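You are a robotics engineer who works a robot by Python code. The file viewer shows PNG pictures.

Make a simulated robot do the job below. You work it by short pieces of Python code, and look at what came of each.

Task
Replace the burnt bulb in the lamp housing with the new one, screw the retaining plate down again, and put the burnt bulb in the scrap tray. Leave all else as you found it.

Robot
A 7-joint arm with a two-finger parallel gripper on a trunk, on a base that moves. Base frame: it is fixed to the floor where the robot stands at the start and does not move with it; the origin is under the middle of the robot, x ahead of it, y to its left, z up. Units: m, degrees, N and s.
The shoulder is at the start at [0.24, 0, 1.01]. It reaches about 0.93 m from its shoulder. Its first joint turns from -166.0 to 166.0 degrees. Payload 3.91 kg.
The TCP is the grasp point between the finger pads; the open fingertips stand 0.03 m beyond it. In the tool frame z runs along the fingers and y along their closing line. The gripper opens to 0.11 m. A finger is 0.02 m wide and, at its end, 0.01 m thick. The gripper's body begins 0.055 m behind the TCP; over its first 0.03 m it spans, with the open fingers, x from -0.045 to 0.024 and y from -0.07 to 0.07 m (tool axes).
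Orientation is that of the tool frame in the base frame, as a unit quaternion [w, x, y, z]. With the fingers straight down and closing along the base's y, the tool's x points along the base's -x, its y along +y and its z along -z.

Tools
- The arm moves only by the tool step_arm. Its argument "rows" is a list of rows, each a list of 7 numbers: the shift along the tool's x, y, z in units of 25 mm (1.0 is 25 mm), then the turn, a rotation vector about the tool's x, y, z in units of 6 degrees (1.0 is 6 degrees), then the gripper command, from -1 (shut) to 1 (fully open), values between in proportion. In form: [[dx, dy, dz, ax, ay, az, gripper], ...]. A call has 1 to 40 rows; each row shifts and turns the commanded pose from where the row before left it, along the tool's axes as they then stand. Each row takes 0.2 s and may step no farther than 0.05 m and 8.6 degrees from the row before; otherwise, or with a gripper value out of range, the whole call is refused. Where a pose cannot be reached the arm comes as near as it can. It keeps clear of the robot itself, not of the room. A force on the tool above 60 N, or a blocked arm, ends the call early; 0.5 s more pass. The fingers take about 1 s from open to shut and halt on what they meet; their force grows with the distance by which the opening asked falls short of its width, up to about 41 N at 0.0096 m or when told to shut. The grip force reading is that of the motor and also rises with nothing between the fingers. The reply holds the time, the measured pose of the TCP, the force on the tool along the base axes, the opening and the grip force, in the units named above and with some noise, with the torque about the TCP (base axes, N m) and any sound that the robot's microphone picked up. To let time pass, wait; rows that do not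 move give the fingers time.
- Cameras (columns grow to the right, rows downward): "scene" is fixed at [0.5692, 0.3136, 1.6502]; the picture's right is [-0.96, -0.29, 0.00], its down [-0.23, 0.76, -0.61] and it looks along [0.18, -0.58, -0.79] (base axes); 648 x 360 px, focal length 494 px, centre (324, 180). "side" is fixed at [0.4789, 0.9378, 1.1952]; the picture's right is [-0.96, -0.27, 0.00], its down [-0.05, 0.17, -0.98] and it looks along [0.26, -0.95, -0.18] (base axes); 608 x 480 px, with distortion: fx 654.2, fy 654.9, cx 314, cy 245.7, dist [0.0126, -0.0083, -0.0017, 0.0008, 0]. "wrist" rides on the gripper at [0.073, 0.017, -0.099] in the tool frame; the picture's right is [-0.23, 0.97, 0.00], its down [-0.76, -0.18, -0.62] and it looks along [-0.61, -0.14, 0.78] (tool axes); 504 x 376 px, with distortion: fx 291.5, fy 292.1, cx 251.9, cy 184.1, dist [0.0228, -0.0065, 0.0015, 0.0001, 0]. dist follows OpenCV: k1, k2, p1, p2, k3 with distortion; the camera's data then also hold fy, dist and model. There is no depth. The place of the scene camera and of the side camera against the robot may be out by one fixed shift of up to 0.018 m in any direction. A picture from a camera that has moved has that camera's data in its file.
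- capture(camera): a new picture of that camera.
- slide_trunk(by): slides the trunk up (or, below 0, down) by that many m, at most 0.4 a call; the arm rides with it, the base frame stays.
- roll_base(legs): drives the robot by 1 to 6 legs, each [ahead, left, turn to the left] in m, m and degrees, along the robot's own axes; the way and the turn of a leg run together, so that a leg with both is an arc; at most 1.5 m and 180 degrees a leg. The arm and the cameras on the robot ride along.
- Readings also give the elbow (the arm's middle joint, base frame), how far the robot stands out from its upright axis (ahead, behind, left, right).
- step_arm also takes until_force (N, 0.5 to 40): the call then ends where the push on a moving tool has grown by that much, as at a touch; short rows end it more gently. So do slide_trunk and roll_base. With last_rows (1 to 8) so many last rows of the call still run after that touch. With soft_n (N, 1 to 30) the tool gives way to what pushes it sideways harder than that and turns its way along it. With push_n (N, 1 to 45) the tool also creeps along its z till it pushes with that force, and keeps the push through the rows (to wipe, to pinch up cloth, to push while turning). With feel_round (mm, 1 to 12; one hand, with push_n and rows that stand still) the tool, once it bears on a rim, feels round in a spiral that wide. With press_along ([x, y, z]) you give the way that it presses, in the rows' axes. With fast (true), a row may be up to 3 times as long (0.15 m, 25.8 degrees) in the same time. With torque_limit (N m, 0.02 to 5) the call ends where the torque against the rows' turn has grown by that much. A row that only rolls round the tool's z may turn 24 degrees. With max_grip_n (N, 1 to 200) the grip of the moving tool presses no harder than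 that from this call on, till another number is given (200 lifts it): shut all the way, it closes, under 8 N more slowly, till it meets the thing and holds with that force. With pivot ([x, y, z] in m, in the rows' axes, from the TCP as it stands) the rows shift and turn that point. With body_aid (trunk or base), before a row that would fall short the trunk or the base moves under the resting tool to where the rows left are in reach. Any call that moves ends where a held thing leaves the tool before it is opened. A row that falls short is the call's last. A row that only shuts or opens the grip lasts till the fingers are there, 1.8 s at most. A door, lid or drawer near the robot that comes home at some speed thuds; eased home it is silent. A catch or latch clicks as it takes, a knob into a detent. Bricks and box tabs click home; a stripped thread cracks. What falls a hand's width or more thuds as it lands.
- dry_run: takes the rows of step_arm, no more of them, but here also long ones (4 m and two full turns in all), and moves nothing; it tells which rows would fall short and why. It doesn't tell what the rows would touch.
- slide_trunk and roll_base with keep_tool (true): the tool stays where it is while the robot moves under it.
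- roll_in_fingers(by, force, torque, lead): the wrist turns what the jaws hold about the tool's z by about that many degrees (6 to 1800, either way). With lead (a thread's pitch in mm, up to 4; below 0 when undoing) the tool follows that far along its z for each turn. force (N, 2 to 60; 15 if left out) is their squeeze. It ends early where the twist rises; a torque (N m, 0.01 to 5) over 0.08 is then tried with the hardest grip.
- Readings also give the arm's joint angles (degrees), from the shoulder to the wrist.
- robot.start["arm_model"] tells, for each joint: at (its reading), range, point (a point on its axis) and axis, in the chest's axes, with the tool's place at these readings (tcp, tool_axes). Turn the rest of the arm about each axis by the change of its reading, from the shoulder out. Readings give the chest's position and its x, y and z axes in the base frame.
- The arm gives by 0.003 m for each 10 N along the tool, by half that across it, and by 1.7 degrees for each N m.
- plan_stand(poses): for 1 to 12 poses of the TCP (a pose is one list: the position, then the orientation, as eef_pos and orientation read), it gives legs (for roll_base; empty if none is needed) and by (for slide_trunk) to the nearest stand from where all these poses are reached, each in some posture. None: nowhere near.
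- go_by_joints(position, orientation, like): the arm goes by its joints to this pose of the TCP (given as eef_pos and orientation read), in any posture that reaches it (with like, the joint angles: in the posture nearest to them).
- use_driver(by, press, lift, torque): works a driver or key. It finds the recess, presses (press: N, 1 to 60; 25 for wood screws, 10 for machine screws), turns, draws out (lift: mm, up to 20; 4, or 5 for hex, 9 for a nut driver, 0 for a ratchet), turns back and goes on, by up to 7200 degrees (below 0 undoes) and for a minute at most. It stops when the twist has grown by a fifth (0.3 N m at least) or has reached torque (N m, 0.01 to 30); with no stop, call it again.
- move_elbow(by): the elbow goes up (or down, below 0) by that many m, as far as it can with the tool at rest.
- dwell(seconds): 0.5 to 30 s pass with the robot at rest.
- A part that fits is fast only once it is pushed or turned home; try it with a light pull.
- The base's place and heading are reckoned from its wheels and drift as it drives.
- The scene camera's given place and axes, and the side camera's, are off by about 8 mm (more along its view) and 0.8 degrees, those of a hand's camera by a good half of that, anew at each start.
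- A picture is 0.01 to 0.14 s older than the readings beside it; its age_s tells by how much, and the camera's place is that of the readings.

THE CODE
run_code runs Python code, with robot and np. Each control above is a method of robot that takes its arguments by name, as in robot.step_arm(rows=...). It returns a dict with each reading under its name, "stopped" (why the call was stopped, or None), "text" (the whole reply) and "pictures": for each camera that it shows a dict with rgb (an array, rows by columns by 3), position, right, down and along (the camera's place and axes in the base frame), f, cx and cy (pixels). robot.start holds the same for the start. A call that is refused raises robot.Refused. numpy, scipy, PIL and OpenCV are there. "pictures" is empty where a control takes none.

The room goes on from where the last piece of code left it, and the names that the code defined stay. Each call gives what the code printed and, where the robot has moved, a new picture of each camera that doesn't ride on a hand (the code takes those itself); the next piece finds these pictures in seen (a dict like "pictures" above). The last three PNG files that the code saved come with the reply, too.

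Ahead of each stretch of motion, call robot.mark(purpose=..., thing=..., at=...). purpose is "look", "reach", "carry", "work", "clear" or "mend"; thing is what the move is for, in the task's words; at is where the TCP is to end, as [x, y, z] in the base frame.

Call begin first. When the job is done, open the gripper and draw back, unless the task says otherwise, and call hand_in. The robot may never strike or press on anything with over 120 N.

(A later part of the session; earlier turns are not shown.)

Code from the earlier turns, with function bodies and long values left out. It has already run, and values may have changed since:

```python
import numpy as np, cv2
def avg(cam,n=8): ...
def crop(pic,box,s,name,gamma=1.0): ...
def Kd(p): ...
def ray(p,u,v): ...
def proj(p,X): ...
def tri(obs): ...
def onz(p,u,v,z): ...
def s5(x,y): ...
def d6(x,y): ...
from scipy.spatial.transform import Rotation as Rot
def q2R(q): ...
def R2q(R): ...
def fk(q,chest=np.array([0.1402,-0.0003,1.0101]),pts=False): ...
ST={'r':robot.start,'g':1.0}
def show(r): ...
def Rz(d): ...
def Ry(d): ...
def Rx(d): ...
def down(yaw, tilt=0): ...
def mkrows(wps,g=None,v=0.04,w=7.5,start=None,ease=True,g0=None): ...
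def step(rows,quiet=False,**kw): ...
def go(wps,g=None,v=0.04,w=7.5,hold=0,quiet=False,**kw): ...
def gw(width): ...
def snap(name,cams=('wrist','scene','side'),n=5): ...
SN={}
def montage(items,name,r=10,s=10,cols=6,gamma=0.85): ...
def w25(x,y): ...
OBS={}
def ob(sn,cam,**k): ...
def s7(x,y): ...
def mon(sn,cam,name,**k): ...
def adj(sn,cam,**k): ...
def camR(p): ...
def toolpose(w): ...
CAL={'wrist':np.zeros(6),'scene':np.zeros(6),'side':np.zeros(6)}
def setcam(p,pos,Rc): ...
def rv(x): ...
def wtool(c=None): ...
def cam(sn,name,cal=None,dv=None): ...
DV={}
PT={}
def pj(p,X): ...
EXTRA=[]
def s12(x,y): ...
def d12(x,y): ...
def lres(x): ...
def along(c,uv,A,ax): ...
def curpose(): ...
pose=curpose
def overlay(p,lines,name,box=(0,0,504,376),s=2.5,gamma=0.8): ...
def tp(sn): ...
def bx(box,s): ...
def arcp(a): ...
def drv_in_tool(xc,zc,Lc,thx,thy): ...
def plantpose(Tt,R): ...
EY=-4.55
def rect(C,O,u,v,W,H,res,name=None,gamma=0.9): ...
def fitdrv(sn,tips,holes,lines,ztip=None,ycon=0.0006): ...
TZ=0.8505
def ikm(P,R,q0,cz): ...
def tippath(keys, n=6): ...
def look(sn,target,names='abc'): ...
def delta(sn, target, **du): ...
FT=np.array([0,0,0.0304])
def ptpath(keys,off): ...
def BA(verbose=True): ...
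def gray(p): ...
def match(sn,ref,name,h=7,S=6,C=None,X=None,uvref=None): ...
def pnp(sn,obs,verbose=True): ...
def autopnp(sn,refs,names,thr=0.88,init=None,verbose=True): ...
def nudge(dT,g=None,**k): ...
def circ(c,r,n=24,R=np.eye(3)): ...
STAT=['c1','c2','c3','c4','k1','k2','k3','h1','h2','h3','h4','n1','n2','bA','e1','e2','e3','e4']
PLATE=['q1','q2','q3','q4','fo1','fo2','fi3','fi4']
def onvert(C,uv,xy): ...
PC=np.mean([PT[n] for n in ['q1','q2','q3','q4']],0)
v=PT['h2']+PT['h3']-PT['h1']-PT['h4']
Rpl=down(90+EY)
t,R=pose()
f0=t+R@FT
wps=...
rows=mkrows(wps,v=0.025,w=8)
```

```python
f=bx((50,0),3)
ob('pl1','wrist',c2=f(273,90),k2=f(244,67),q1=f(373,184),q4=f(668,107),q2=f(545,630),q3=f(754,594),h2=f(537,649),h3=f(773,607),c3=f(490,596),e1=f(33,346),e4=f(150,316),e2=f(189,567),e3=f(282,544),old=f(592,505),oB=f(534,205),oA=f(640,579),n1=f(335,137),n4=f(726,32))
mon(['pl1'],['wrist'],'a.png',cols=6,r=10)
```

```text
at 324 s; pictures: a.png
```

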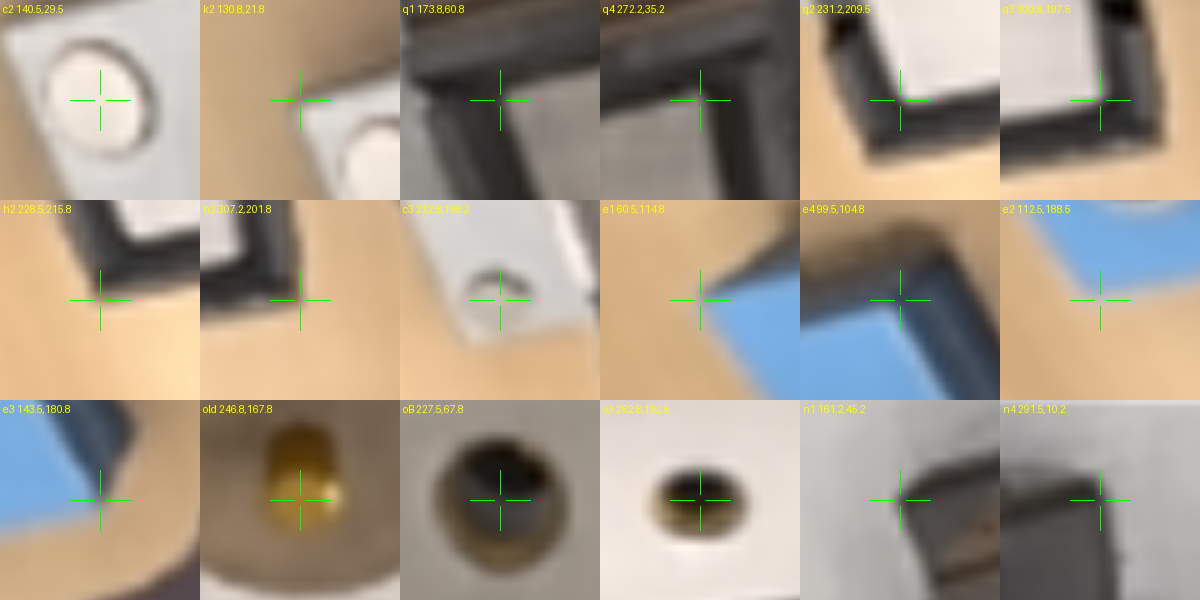

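```python
adj('pl1','wrist',q1=(0,-.5),q4=(0,-.6),h2=(-.3,.4),e4=(-.6,.3),oB=(.2,.6),oA=(0,.3),old=(.2,.4),e3=(0,.3))
BA(False)
C=cam('pl1','wrist');print({n:(pj(C,PT[n])-uv).round(1).tolist() for (a,c,n),uv in OBS.items() if a=='pl1' and n in PT})
PC=np.mean([PT[n] for n in ['q1','q2','q3','q4']],0)
print(PC,PT['oB'],onz(C,*OBS['pl1','wrist','oA'],PC[2]),PT['sA'],PT['sB'],CAL['wrist'])
t,R=tp('pl1');dT=R.T@(PC-t);print(dT,Rot.from_matrix(R.T@Rpl).as_rotvec(degrees=True))
dT=dT-[0,0,0.0315]
rot=Rot.from_matrix(R.T@Rpl).as_rotvec(degrees=True)/6
r=step([[dT[0]/.025,dT[1]/.025,(dT[2]-0.008)/.025,*rot.tolist(),gw(0.058)],[0,0,0.008/.025,0,0,0,gw(0.058)],[0,0,0,0,0,0,gw(0.058)]],quiet=True)
snap('pl2');o=autopnp('pl2',['pl1'],STAT+PLATE+['old','oB'],init=DV['pl1'])
t,R=tp('pl2');print('plate centre in tool',R.T@(PC-t),Rot.from_matrix(R.T@Rpl).as_rotvec(degrees=True),r['ft_force'])
```

```text
{'c2': [0.2, 0.2], 'k2': [-0.6, 0.3], 'q1': [0.1, 0.1], 'q4': [0.3, -0.0], 'q2': [0.3, -0.1], 'q3': [0.2, -0.1], 'h2': [-0.2, -0.7], 'h3': [-0.2, 0.0], 'c3': [0.1, 0.2], 'e1': [0.0, -0.3], 'e4': [-0.0, 0.2], 'e2': [-0.5, -0.4], 'e3': [0.3, 0.6], 'old': [-0.0, 0.1], 'oB': [-0.2, -0.1], 'n1': [0.0, -0.2]}
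[ 0.7578 -0.1561  0.8872] [ 0.7546 -0.1977  0.8867] [ 0.761  -0.1144  0.8872] [ 0.7612 -0.1146  0.8909] [ 0.7546 -0.1979  0.891 ] [ 0.0081  0.0055 -0.0035 -0.0023  0.0067  0.0022]
[-0.0014  0.0007  0.049 ] [-0.2152 -0.0695 -0.1781]
dv [ 0.0001 -0.0003  0.0007 -0.0017 -0.0017 -0.0007] sd [0.0001 0.0001 0.0002] {'c2': [0.3, 0.2], 'k2': [-0.4, 0.2], 'h2': [-0.2, -0.5], 'h3': [-0.2, 0.0], 'n1': [0.1, -0.3], 'e1': [-0.2, -0.3], 'e2': [-0.7, -0.3], 'e3': [0.3, 0.7], 'e4': [0.1, 0.2], 'q1': [0.0, -0.0], 'q2': [0.3, -0.2], 'q3': [0.3, -0.2], 'q4': [0.3, -0.0], 'old': [0.0, 0.3], 'oB': [-0.2, -0.0]}
plate centre in tool [-0.     -0.0009  0.0308] [-0.033   0.3457  0.3389] [-0.2, -0.3, -1.0]
at 325 s; pictures: scene, side
```

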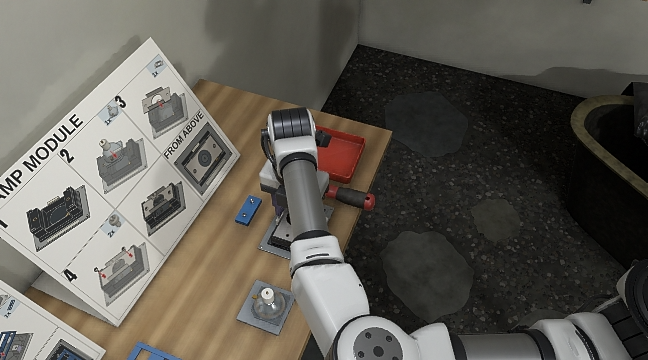

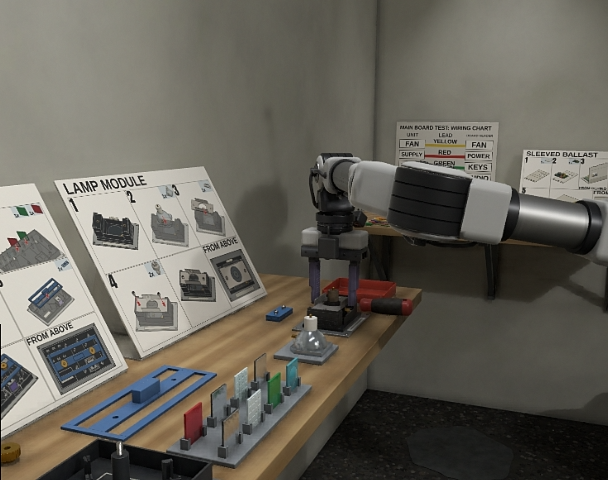

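```python
r=step([[0,-0.0006/.025,-0.0004/.025,0,0,0,ST['g']],[0,0,0,0,0,0,-1]],max_grip_n=14)
snap('pl3');o=autopnp('pl3',['pl1'],STAT+['old'],init=DV['pl2'])
t,R=tp('pl3');print('plate centre in tool',R.T@(PC-t))
PSPOT=np.array([0.862,-0.055,TZ])
robot.mark(purpose="carry",thing="retaining plate (lay it aside)",at=(PSPOT+[0,0,0.032]).tolist())
p,R=pose()
r=go([(p+[0,0,0.006],R)],v=0.003,quiet=True,until_force=6);print(r['stopped'],r['ft_force'])
if not r['stopped']:
    p,R=pose();r=go([(p+[0,0,0.038],R)],v=0.012)
snap('pl4')
crop(SN['pl3']['wrist'],(100,0,400,270),3.5,'a.png',0.8);crop(SN['pl4']['wrist'],(100,0,400,270),3.5,'b.png',0.8)
crop(SN['pl4']['side'],(290,240,380,340),9,'c.png',0.7)
```

```text
{'stopped': None, 'time_s': 326.5, 'eef_pos': [0.758, -0.1553, 0.9191], 'orientation': [0.002, -0.681, 0.732, 0.003], 'ft_force': [0.7, -0.1, 0.4], 'wrist_torque': [-0.03, 0.04, 0.0], 'width': 0.0495, 'gripper_force': 11.8, 'joint angles': [-30.2, 99.7, 88.8, 93.1, 80.4, 90.9, 31.2], 'elbow': [0.5678, 0.1463, 1.1111]}
["joints allow a turn about the tool's z of: [140.0, -210.0]"]
dv [-0.0009  0.0002  0.0011 -0.0009 -0.0008 -0.0003] sd [0.0002 0.0002 0.0004] {'c2': [0.2, 0.1], 'k2': [-0.5, 0.1], 'h2': [-0.0, -0.6], 'n1': [0.2, -0.4], 'e1': [-0.2, -0.2], 'e2': [-0.5, -0.2], 'e3': [0.5, 0.7], 'e4': [0.3, 0.3], 'old': [-0.0, 0.2]}
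plate centre in tool [0.0004 0.0002 0.0309]
None [0.1, -1.1, -0.4]
{'stopped': None, 'time_s': 328.9, 'eef_pos': [0.7589, -0.1547, 0.963], 'orientation': [0.002, -0.68, 0.733, 0.003], 'ft_force': [0.5, 0.4, -0.8], 'wrist_torque': [0.0, -0.01, 0.0], 'width': 0.0493, 'gripper_force': 12.1, 'joint angles': [-30.1, 102.9, 85.7, 91.4, 77.1, 94.2, 32.1], 'elbow': [0.5592, 0.1449, 1.1363]}
["joints allow a turn about the tool's z of: [140.0, -210.0]"]
at 329 s; pictures: scene, side, a.png, b.png, c.png
```

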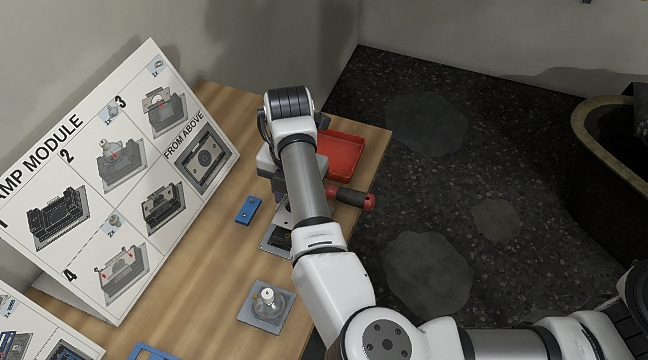

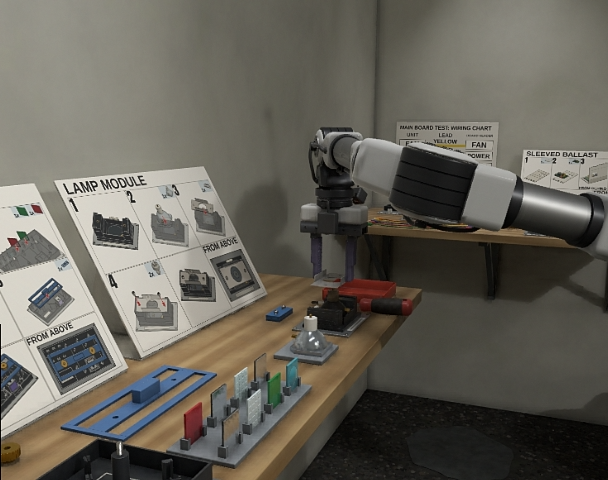

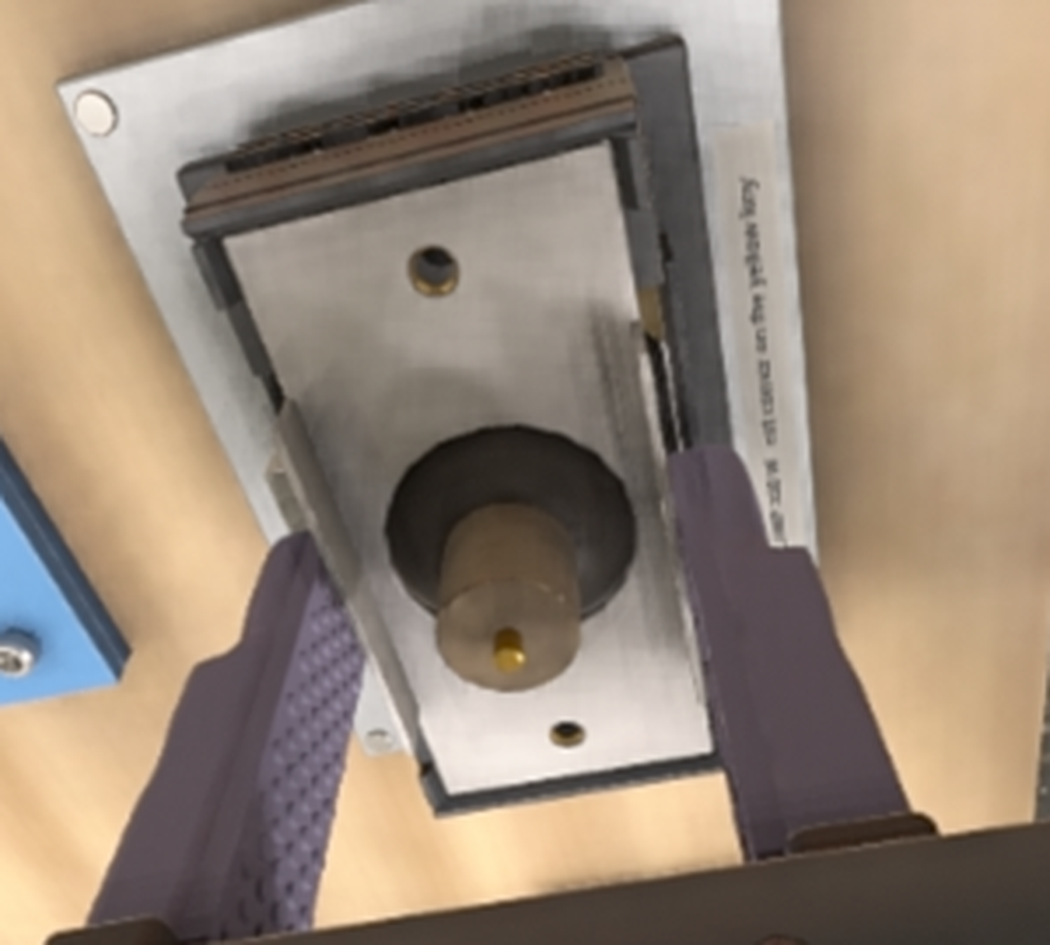

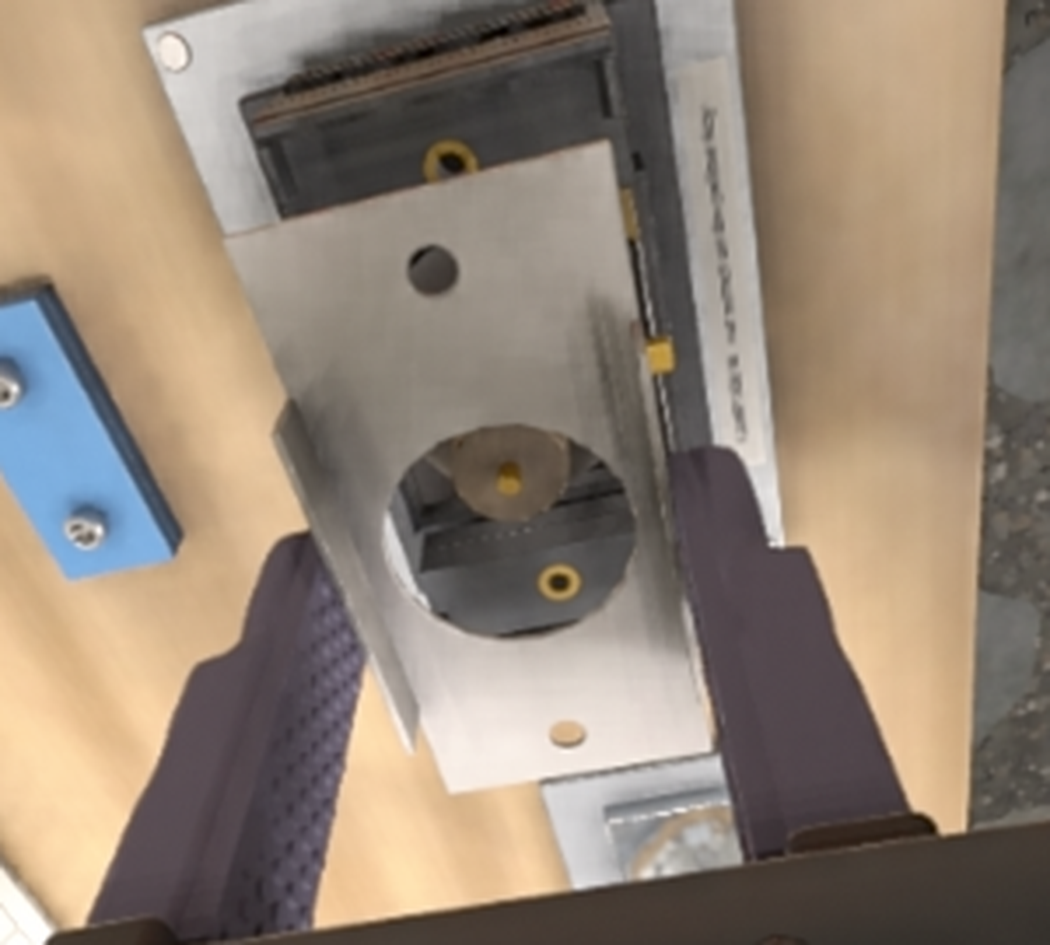

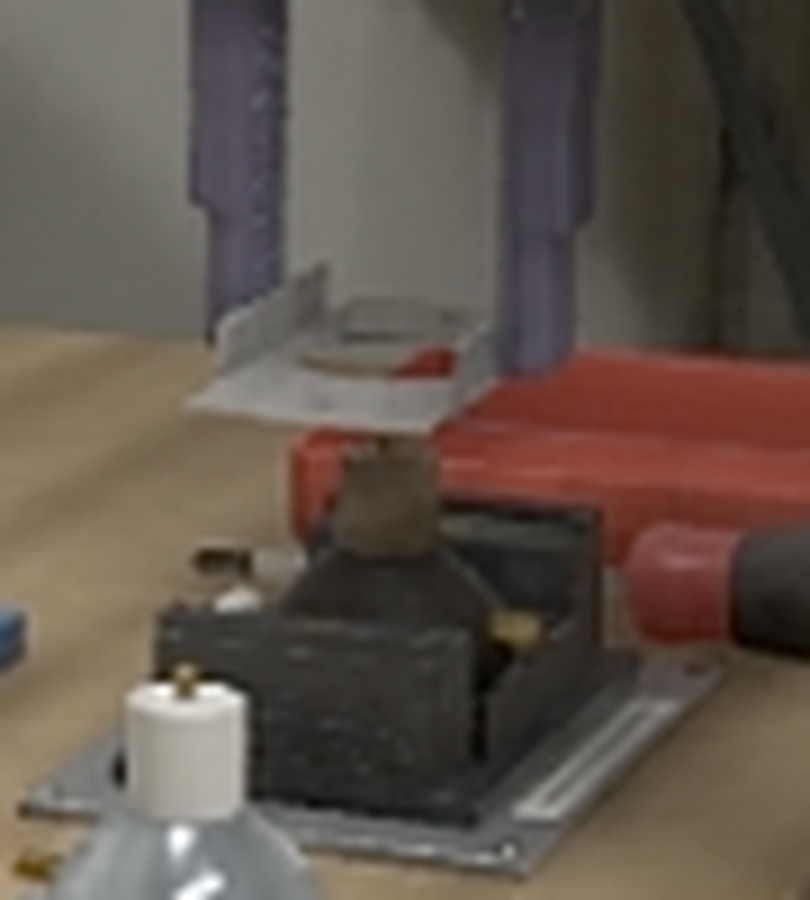

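```python
wps=[(np.array([0.81,-0.11,0.963]),Rpl),(PSPOT+[-0.003,-0.003,0.062],Rpl),(PSPOT+[0,0,0.039],Rpl)]
r=go(wps,v=0.028,quiet=True)
p,R=pose()
r=go([(p+[0,0,-0.012],R)],v=0.003,until_force=2.5);print(pose()[0])
snap('pl5',('wrist',))
robot.mark(purpose="clear",thing="retaining plate",at=(PSPOT+[0,0,0.06]).tolist())
r=step([[0,0,0,0,0,0,gw(0.06)]],quiet=True)
snap('pl6',('wrist',));PLREST=tp('pl6')
crop(SN['pl6']['wrist'],(0,0,504,376),2,'a.png',0.8)
```

```text
{'stopped': "stopped in row 6: the force on the tool changed by as much as was asked; the commanded pose now lies on the row's line, as far along as the tool got", 'time_s': 332.7, 'eef_pos': [0.8622, -0.0567, 0.8819], 'orientation': [-0.002, -0.68, 0.734, -0.001], 'ft_force': [-0.1, -0.3, 0.3], 'wrist_torque': [0.09, -0.09, 0.0], 'width': 0.0493, 'gripper_force': 12.2, 'joint angles': [-30.5, 95.4, 92.1, 71.3, 84.1, 89.7, 53.7], 'elbow': [0.5659, 0.1513, 1.0871]}
["joints allow a turn about the tool's z of: [110.0, -230.0]", "stopped in row 6: the force on the tool changed by as much as was asked; the commanded pose now lies on the row's line, as far along as the tool got"]
[ 0.8627 -0.0553  0.8825]
at 334 s; pictures: scene, side, a.png
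```

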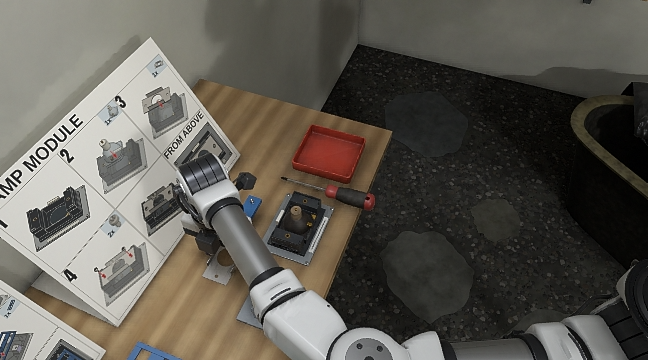

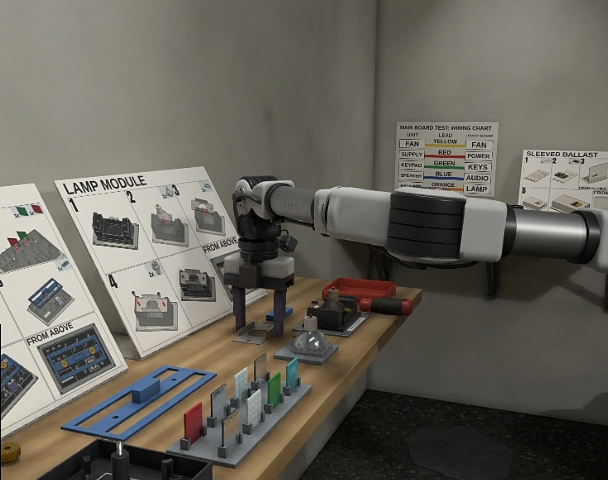

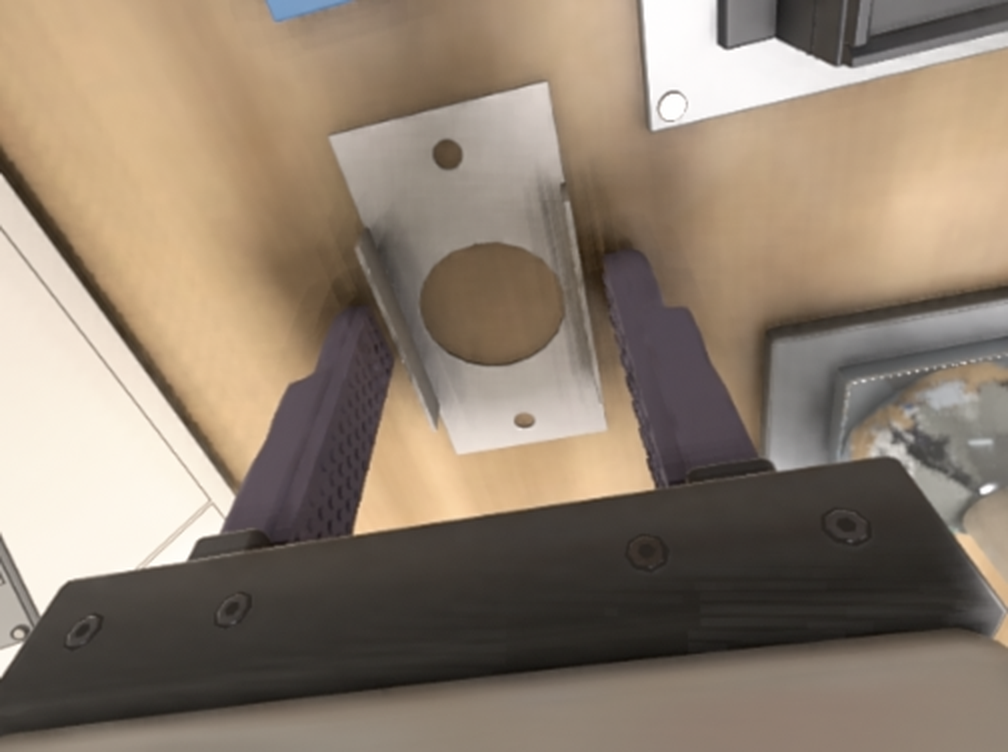

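```python
Ro=down(EY)
OC=np.r_[PT['old'][:2],0]
t,R=pose();f0=t+R@FT
wps=ptpath([(f0+[0,0,0.025],R),(np.array([0.84,-0.08,0.92]),down(60)),(OC+[0.015,0.015,0.935],down(12)),(OC+[0,0,0.925],down(0)),(OC+[0,0,0.908],Ro)],FT)
rows=mkrows(wps,v=0.025,w=8)
for i,row in enumerate(rows): row[6]=gw(0.06) if i<2 else gw(0.036)
print(len(rows),robot.dry_run(rows=rows)['text'])
robot.mark(purpose="reach",thing="burnt bulb",at=(OC+[0,0,0.927]).tolist())
r=step(rows+[[0,0,0,0,0,0,rows[-1][6]]]*2)
snap('o1',n=8)
overlay(cam('o1','wrist'),[PT[n] for n in STAT+['old']],'a.png',(50,0,450,300),3.2,0.6)
crop(SN['o1']['side'],(290,260,380,340),10,'b.png',0.6)
```

```text
14 every row is in reach
{'stopped': None, 'time_s': 336.8, 'eef_pos': [0.7576, -0.1569, 0.9388], 'orientation': [-0.001, 0.041, 0.999, -0.003], 'ft_force': [-0.1, 0.9, 0.3], 'wrist_torque': [-0.01, 0.0, 0.03], 'width': 0.0365, 'gripper_force': 0.0, 'joint angles': [-30.1, 97.7, 84.2, 92.6, 81.8, 95.2, 121.3], 'elbow': [0.5647, 0.1469, 1.1036]}
['mean force: [-0.24, 0.02, -0.03]', "joints allow a turn about the tool's z of: [50.0, -300.0]"]
at 337 s; pictures: scene, side, a.png, b.png
```

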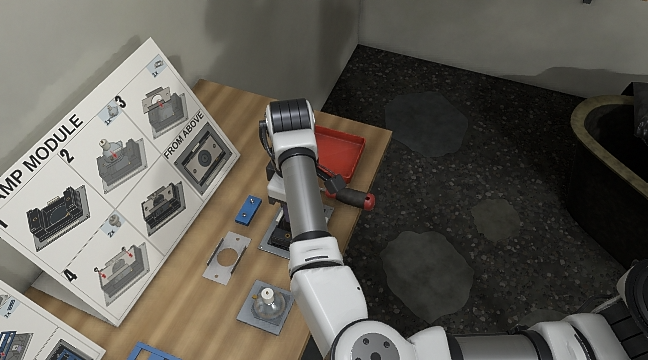

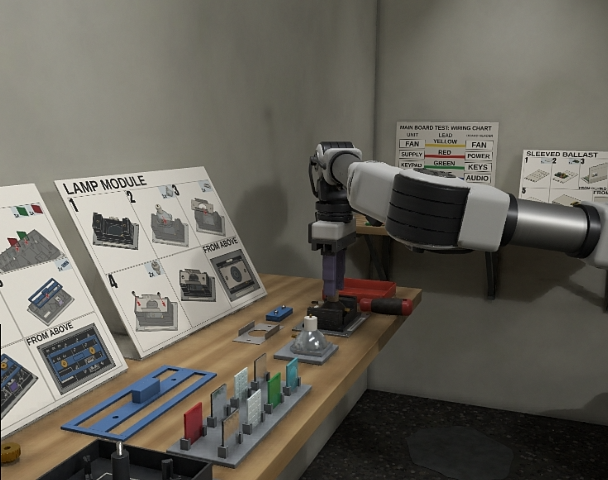

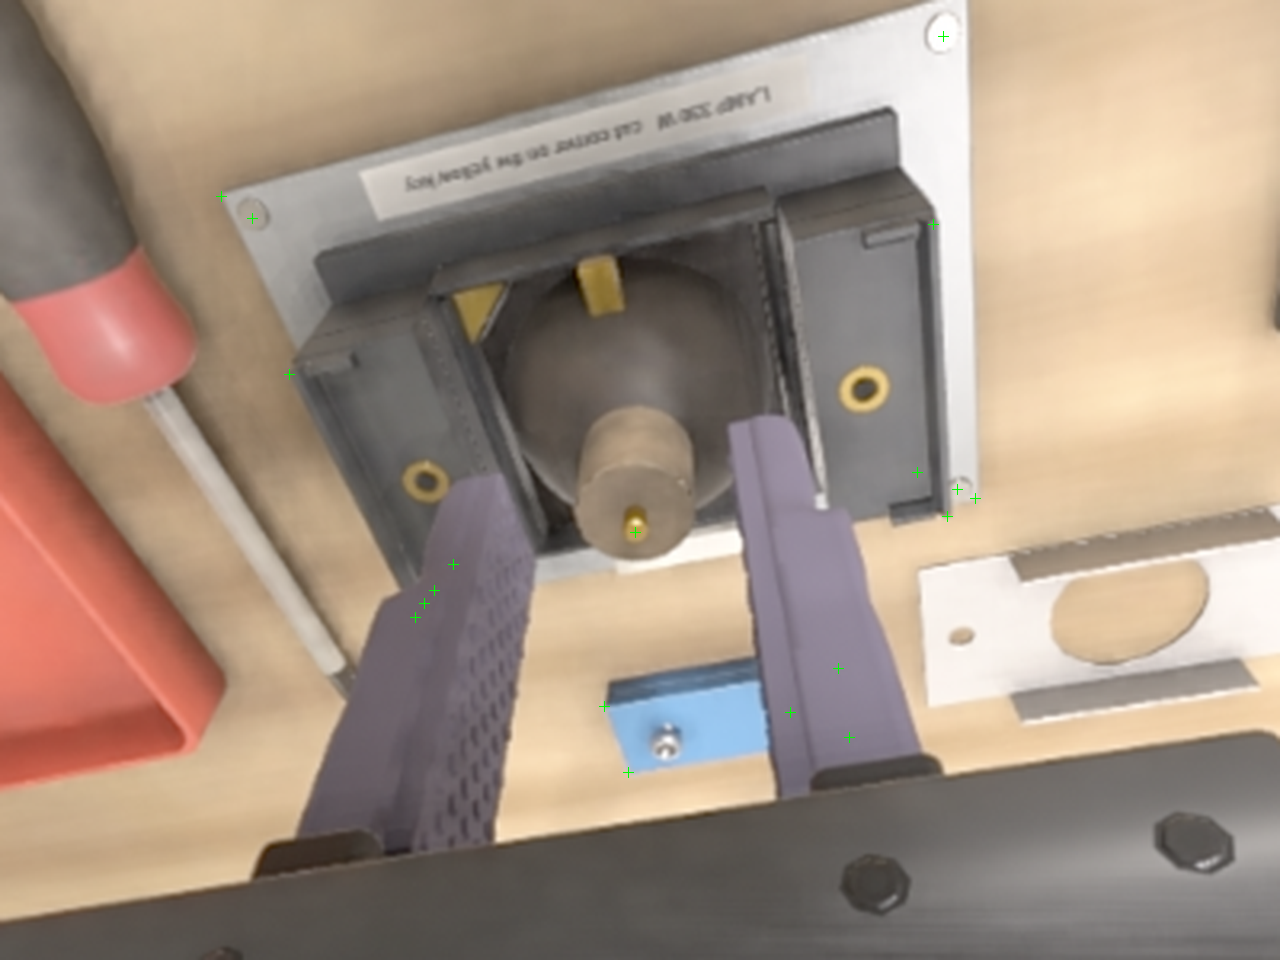

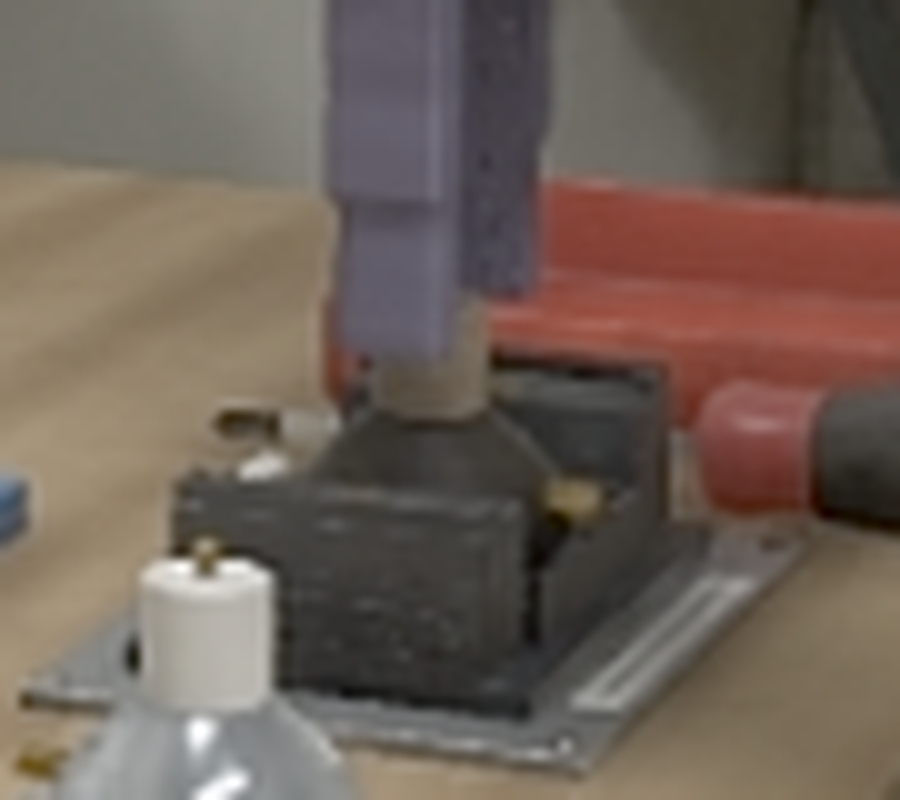

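```python
f=bx((50,0),3.2)
ob('o1','wrist',c4=f(942,33),c1=f(254,214),k1=f(225,193),h2=f(948,517),h3=f(935,222),h4=f(292,370),c3=f(958,487),e4=f(607,703),e1=f(631,773),old=f(636,528),iA=f(864,388),iB=f(426,481),n4=f(315,264),n3=f(896,114),y1=f(453,294),y2=f(505,283),y3=f(474,343),tm1=f(578,264),tm2=f(613,256))
f=bx((100,0),3.5)
ob('pl4','wrist',iB=f(451,162),iA=f(559,582),c2=f(173,50),k2=f(143,29),old=f(509,481),e3=f(176,556),e2=f(69,578),n1=f(239,103))
mon(['o1','pl4'],['wrist'],'a.png',cols=7,r=9,gamma=0.7)
crop(SN['o1']['wrist'],(165,50,330,190),7.5,'b.png',0.5)
```

```text
at 337 s; pictures: a.png, b.png
```

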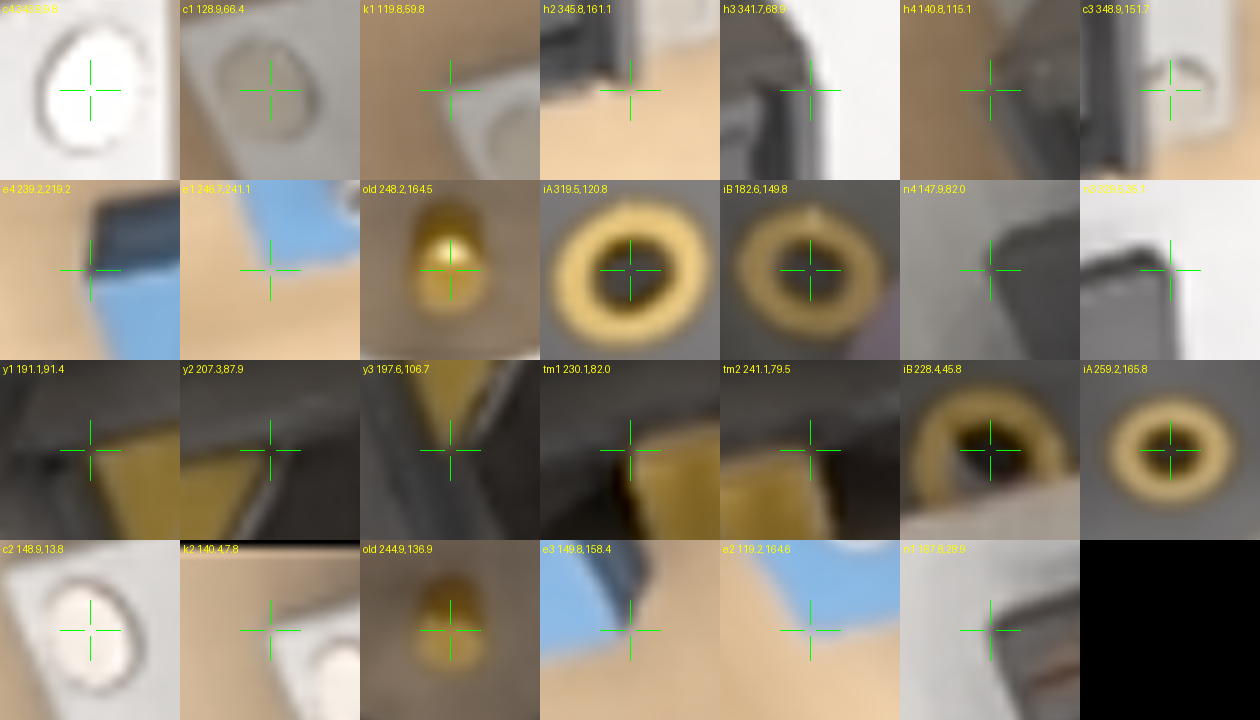

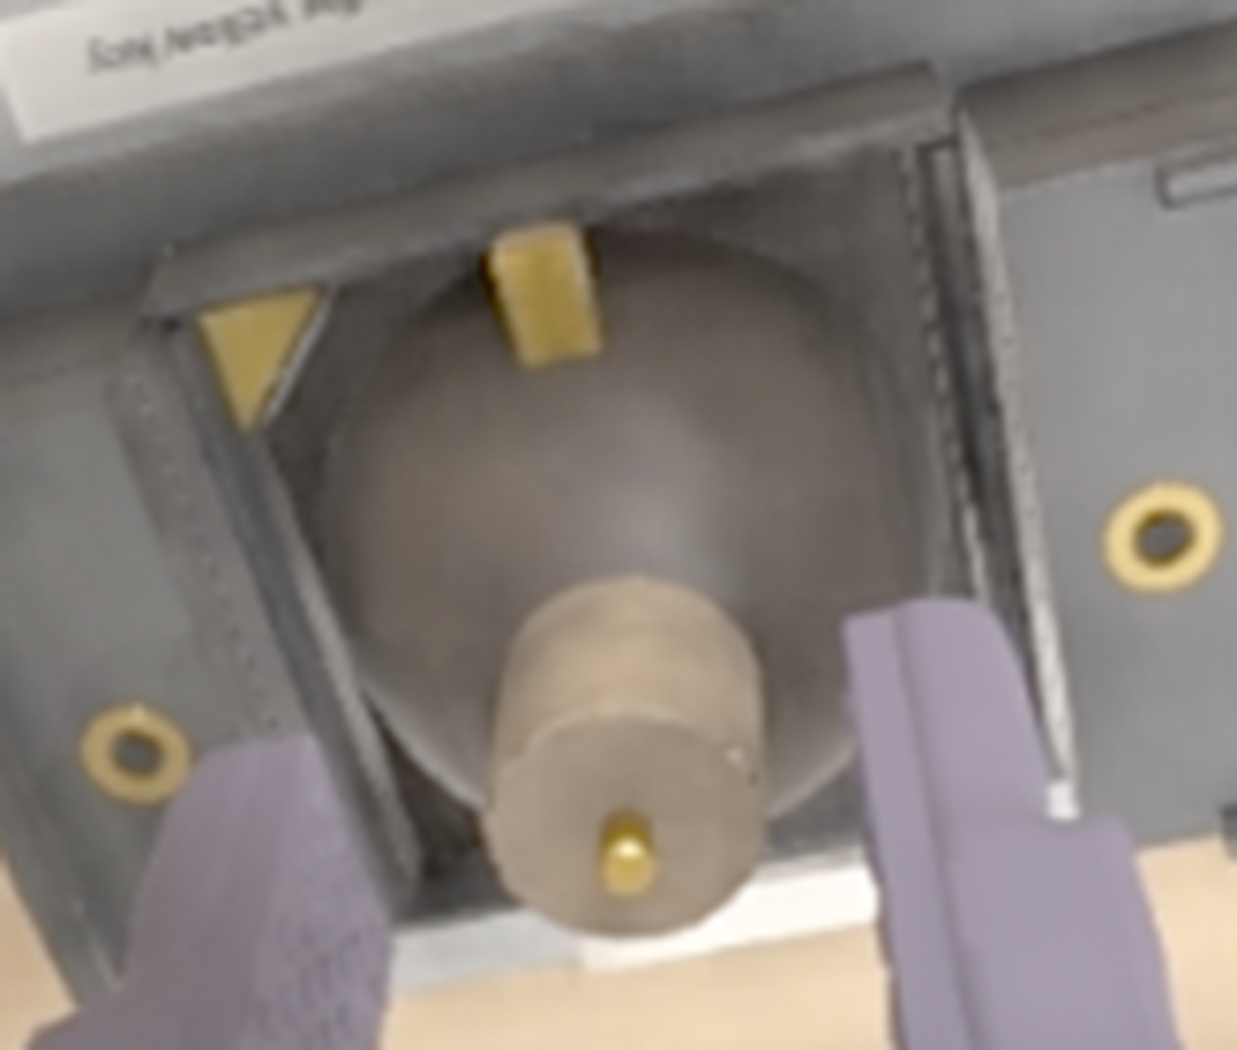

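```python
adj('o1','wrist',k1=(-.9,.2),old=(0,.8),iA=(.2,.2),e4=(-.3,.6),h2=(.8,0),c1=(-.3,0))
adj('pl4','wrist',old=(0,.9),iB=(-.3,.4),e2=(0,.6))
EXTRA.append(lambda cal,dv,P:[(P['iA'][2]-P['iB'][2])/.0002])
BA(False)
for sn in ['o1','pl4']:
    C=cam(sn,'wrist');print({n:(pj(C,PT[n])-uv).round(1).tolist() for (a,c,n),uv in OBS.items() if a==sn and n in PT})
for n in ['old','iA','iB','sA','sB','oB','q1','h2']: print(n,PT[n])
print(CAL['wrist'])
STAT=[n for n in STAT if n!='bA']+['iA','iB']
t,R=tp('o1');dT=R.T@(PT['old']-t);print(dT,Rot.from_matrix(R.T@Ro).as_rotvec(degrees=True))
dT=dT-[0,0,0.0105]
rot=Rot.from_matrix(R.T@Ro).as_rotvec(degrees=True)/6
r=step([[dT[0]/.025,dT[1]/.025,(dT[2]-0.005)/.025,*rot.tolist(),gw(0.03)],[0,0,0.005/.025,0,0,0,gw(0.03)],[0,0,0,0,0,0,gw(0.03)]],quiet=True)
snap('o2');o=autopnp('o2',['o1'],STAT+['old','n4'],init=DV['o1'])
t,R=tp('o2');print('pin in tool',R.T@(PT['old']-t),Rot.from_matrix(R.T@Ro).as_rotvec(degrees=True),r['ft_force'])
```

```text
{'c4': [0.4, 0.1], 'c1': [0.2, 0.3], 'k1': [0.1, 0.0], 'h2': [-0.4, -0.7], 'h3': [0.0, -0.1], 'h4': [-0.3, 0.5], 'c3': [0.3, 0.3], 'e4': [-0.2, 0.1], 'e1': [-0.3, -0.3], 'old': [0.1, -0.2], 'iA': [0.2, 0.0], 'iB': [-0.2, -0.0], 'n4': [-0.1, -0.1]}
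{'iB': [-0.0, 0.2], 'iA': [-0.0, -0.3], 'c2': [0.3, 0.5], 'k2': [-0.4, -0.3], 'old': [0.3, 0.0], 'e3': [-0.4, 0.4], 'e2': [0.3, -0.2], 'n1': [-0.1, -0.3]}
old [ 0.7578 -0.1558  0.9162]
iA [ 0.7612 -0.114   0.8852]
iB [ 0.7545 -0.1983  0.8851]
sA [ 0.7612 -0.1146  0.8909]
sB [ 0.7546 -0.1979  0.8909]
oB [ 0.7546 -0.1976  0.8867]
q1 [ 0.7784 -0.2094  0.8872]
h2 [ 0.7902 -0.1034  0.8893]
[ 0.0081  0.0055 -0.0036 -0.0021  0.007   0.002 ]
[-0.0008  0.0015  0.0216] [-0.255   0.0093 -0.0923]
dv [-0.0011 -0.0009  0.     -0.0016 -0.0021 -0.001 ] sd [0.0002 0.0002 0.0002] {'c1': [0.3, 0.2], 'c3': [0.2, 0.2], 'k1': [0.1, -0.1], 'h2': [-0.3, -0.5], 'h3': [-0.0, 0.1], 'h4': [-0.4, 0.2], 'e1': [-0.3, 0.2], 'e4': [-0.3, 0.2], 'iA': [0.2, 0.0], 'iB': [0.0, -0.1], 'old': [0.3, -0.3], 'n4': [-0.2, -0.0]}
pin in tool [ 0.0011 -0.0006  0.0117] [-0.2719  0.0335 -0.0379] [0.3, -0.1, 0.0]
at 338 s; pictures: scene, side
```

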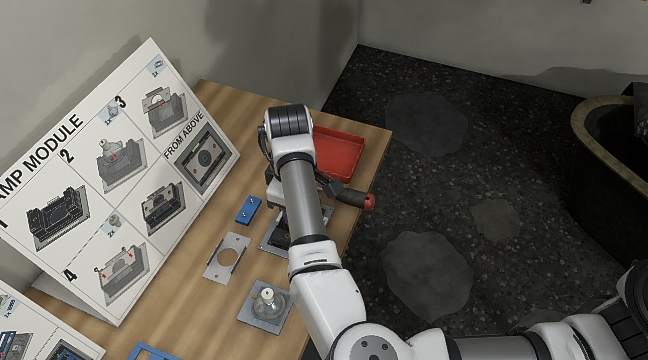

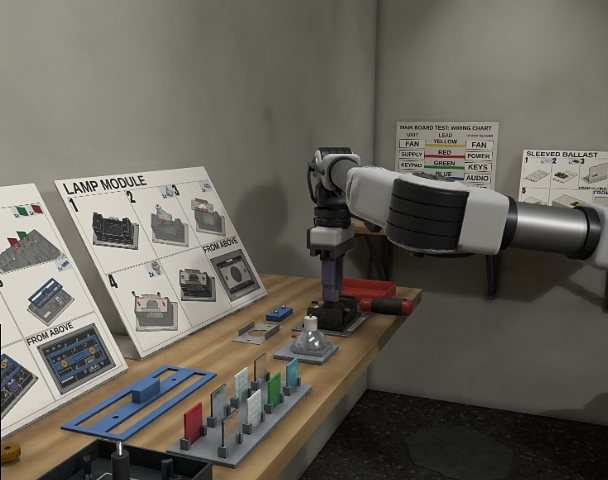

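```python
r=step([[0.0007/.025,-0.0004/.025,0.001/.025,0,0,0,ST['g']],[0,0,0,0,0,0,-1]],max_grip_n=14)
snap('o3',n=8);o=autopnp('o3',['o1'],STAT+['n4'],init=DV['o2'])
t,R=tp('o3');print('pin in tool',R.T@(PT['old']-t),t)
TRAY=np.array([0.747,-0.346,TZ])
robot.mark(purpose="carry",thing="burnt bulb (to the scrap tray)",at=(TRAY+[0,0,0.072]).tolist())
p,R=pose()
r=go([(p+[0,0,0.012],R)],v=0.004,quiet=True,until_force=6);print(r['stopped'],r['ft_force'])
if not r['stopped']:
    p,R=pose();r=go([(p+[0,0,0.04],R)],v=0.012)
snap('o4',n=8)
crop(SN['o3']['wrist'],(150,50,350,220),6,'a.png',0.55);crop(SN['o4']['wrist'],(150,20,350,220),6,'b.png',0.55)
crop(SN['o4']['side'],(290,240,380,340),9,'c.png',0.6)
```

```text
{'stopped': None, 'time_s': 338.8, 'eef_pos': [0.7581, -0.1547, 0.9263], 'orientation': [-0.001, 0.041, 0.999, -0.002], 'ft_force': [0.0, 0.3, 0.8], 'wrist_torque': [0.0, -0.01, 0.02], 'width': 0.0193, 'gripper_force': 11.2, 'joint angles': [-30.3, 96.9, 85.0, 92.9, 82.6, 94.4, 121.5], 'elbow': [0.5692, 0.1511, 1.1005]}
["joints allow a turn about the tool's z of: [50.0, -300.0]"]
dv [-0.0005 -0.0007  0.0008 -0.0005 -0.001   0.0014] sd [0.0002 0.0002 0.0002] {'c3': [0.1, 0.2], 'c4': [0.4, 0.0], 'k1': [0.2, 0.2], 'h2': [-0.4, -0.8], 'h3': [-0.1, -0.1], 'h4': [-0.3, 0.2], 'e4': [-0.1, 0.2], 'iA': [0.2, -0.1], 'iB': [-0.0, -0.1], 'n4': [-0.0, -0.0]}
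pin in tool [ 0.0001 -0.0002  0.0106] [ 0.7579 -0.1555  0.9268]
None [-0.5, 0.1, -0.4]
{'stopped': None, 'time_s': 341.5, 'eef_pos': [0.7573, -0.1543, 0.9785], 'orientation': [-0.001, 0.041, 0.999, -0.002], 'ft_force': [0.2, 0.1, -1.4], 'wrist_torque': [-0.01, 0.04, -0.01], 'width': 0.0193, 'gripper_force': 11.7, 'joint angles': [-29.9, 100.7, 81.4, 90.9, 78.8, 98.1, 122.0], 'elbow': [0.5628, 0.148, 1.1232]}
["joints allow a turn about the tool's z of: [50.0, -300.0]"]
at 342 s; pictures: scene, side, a.png, b.png, c.png
```

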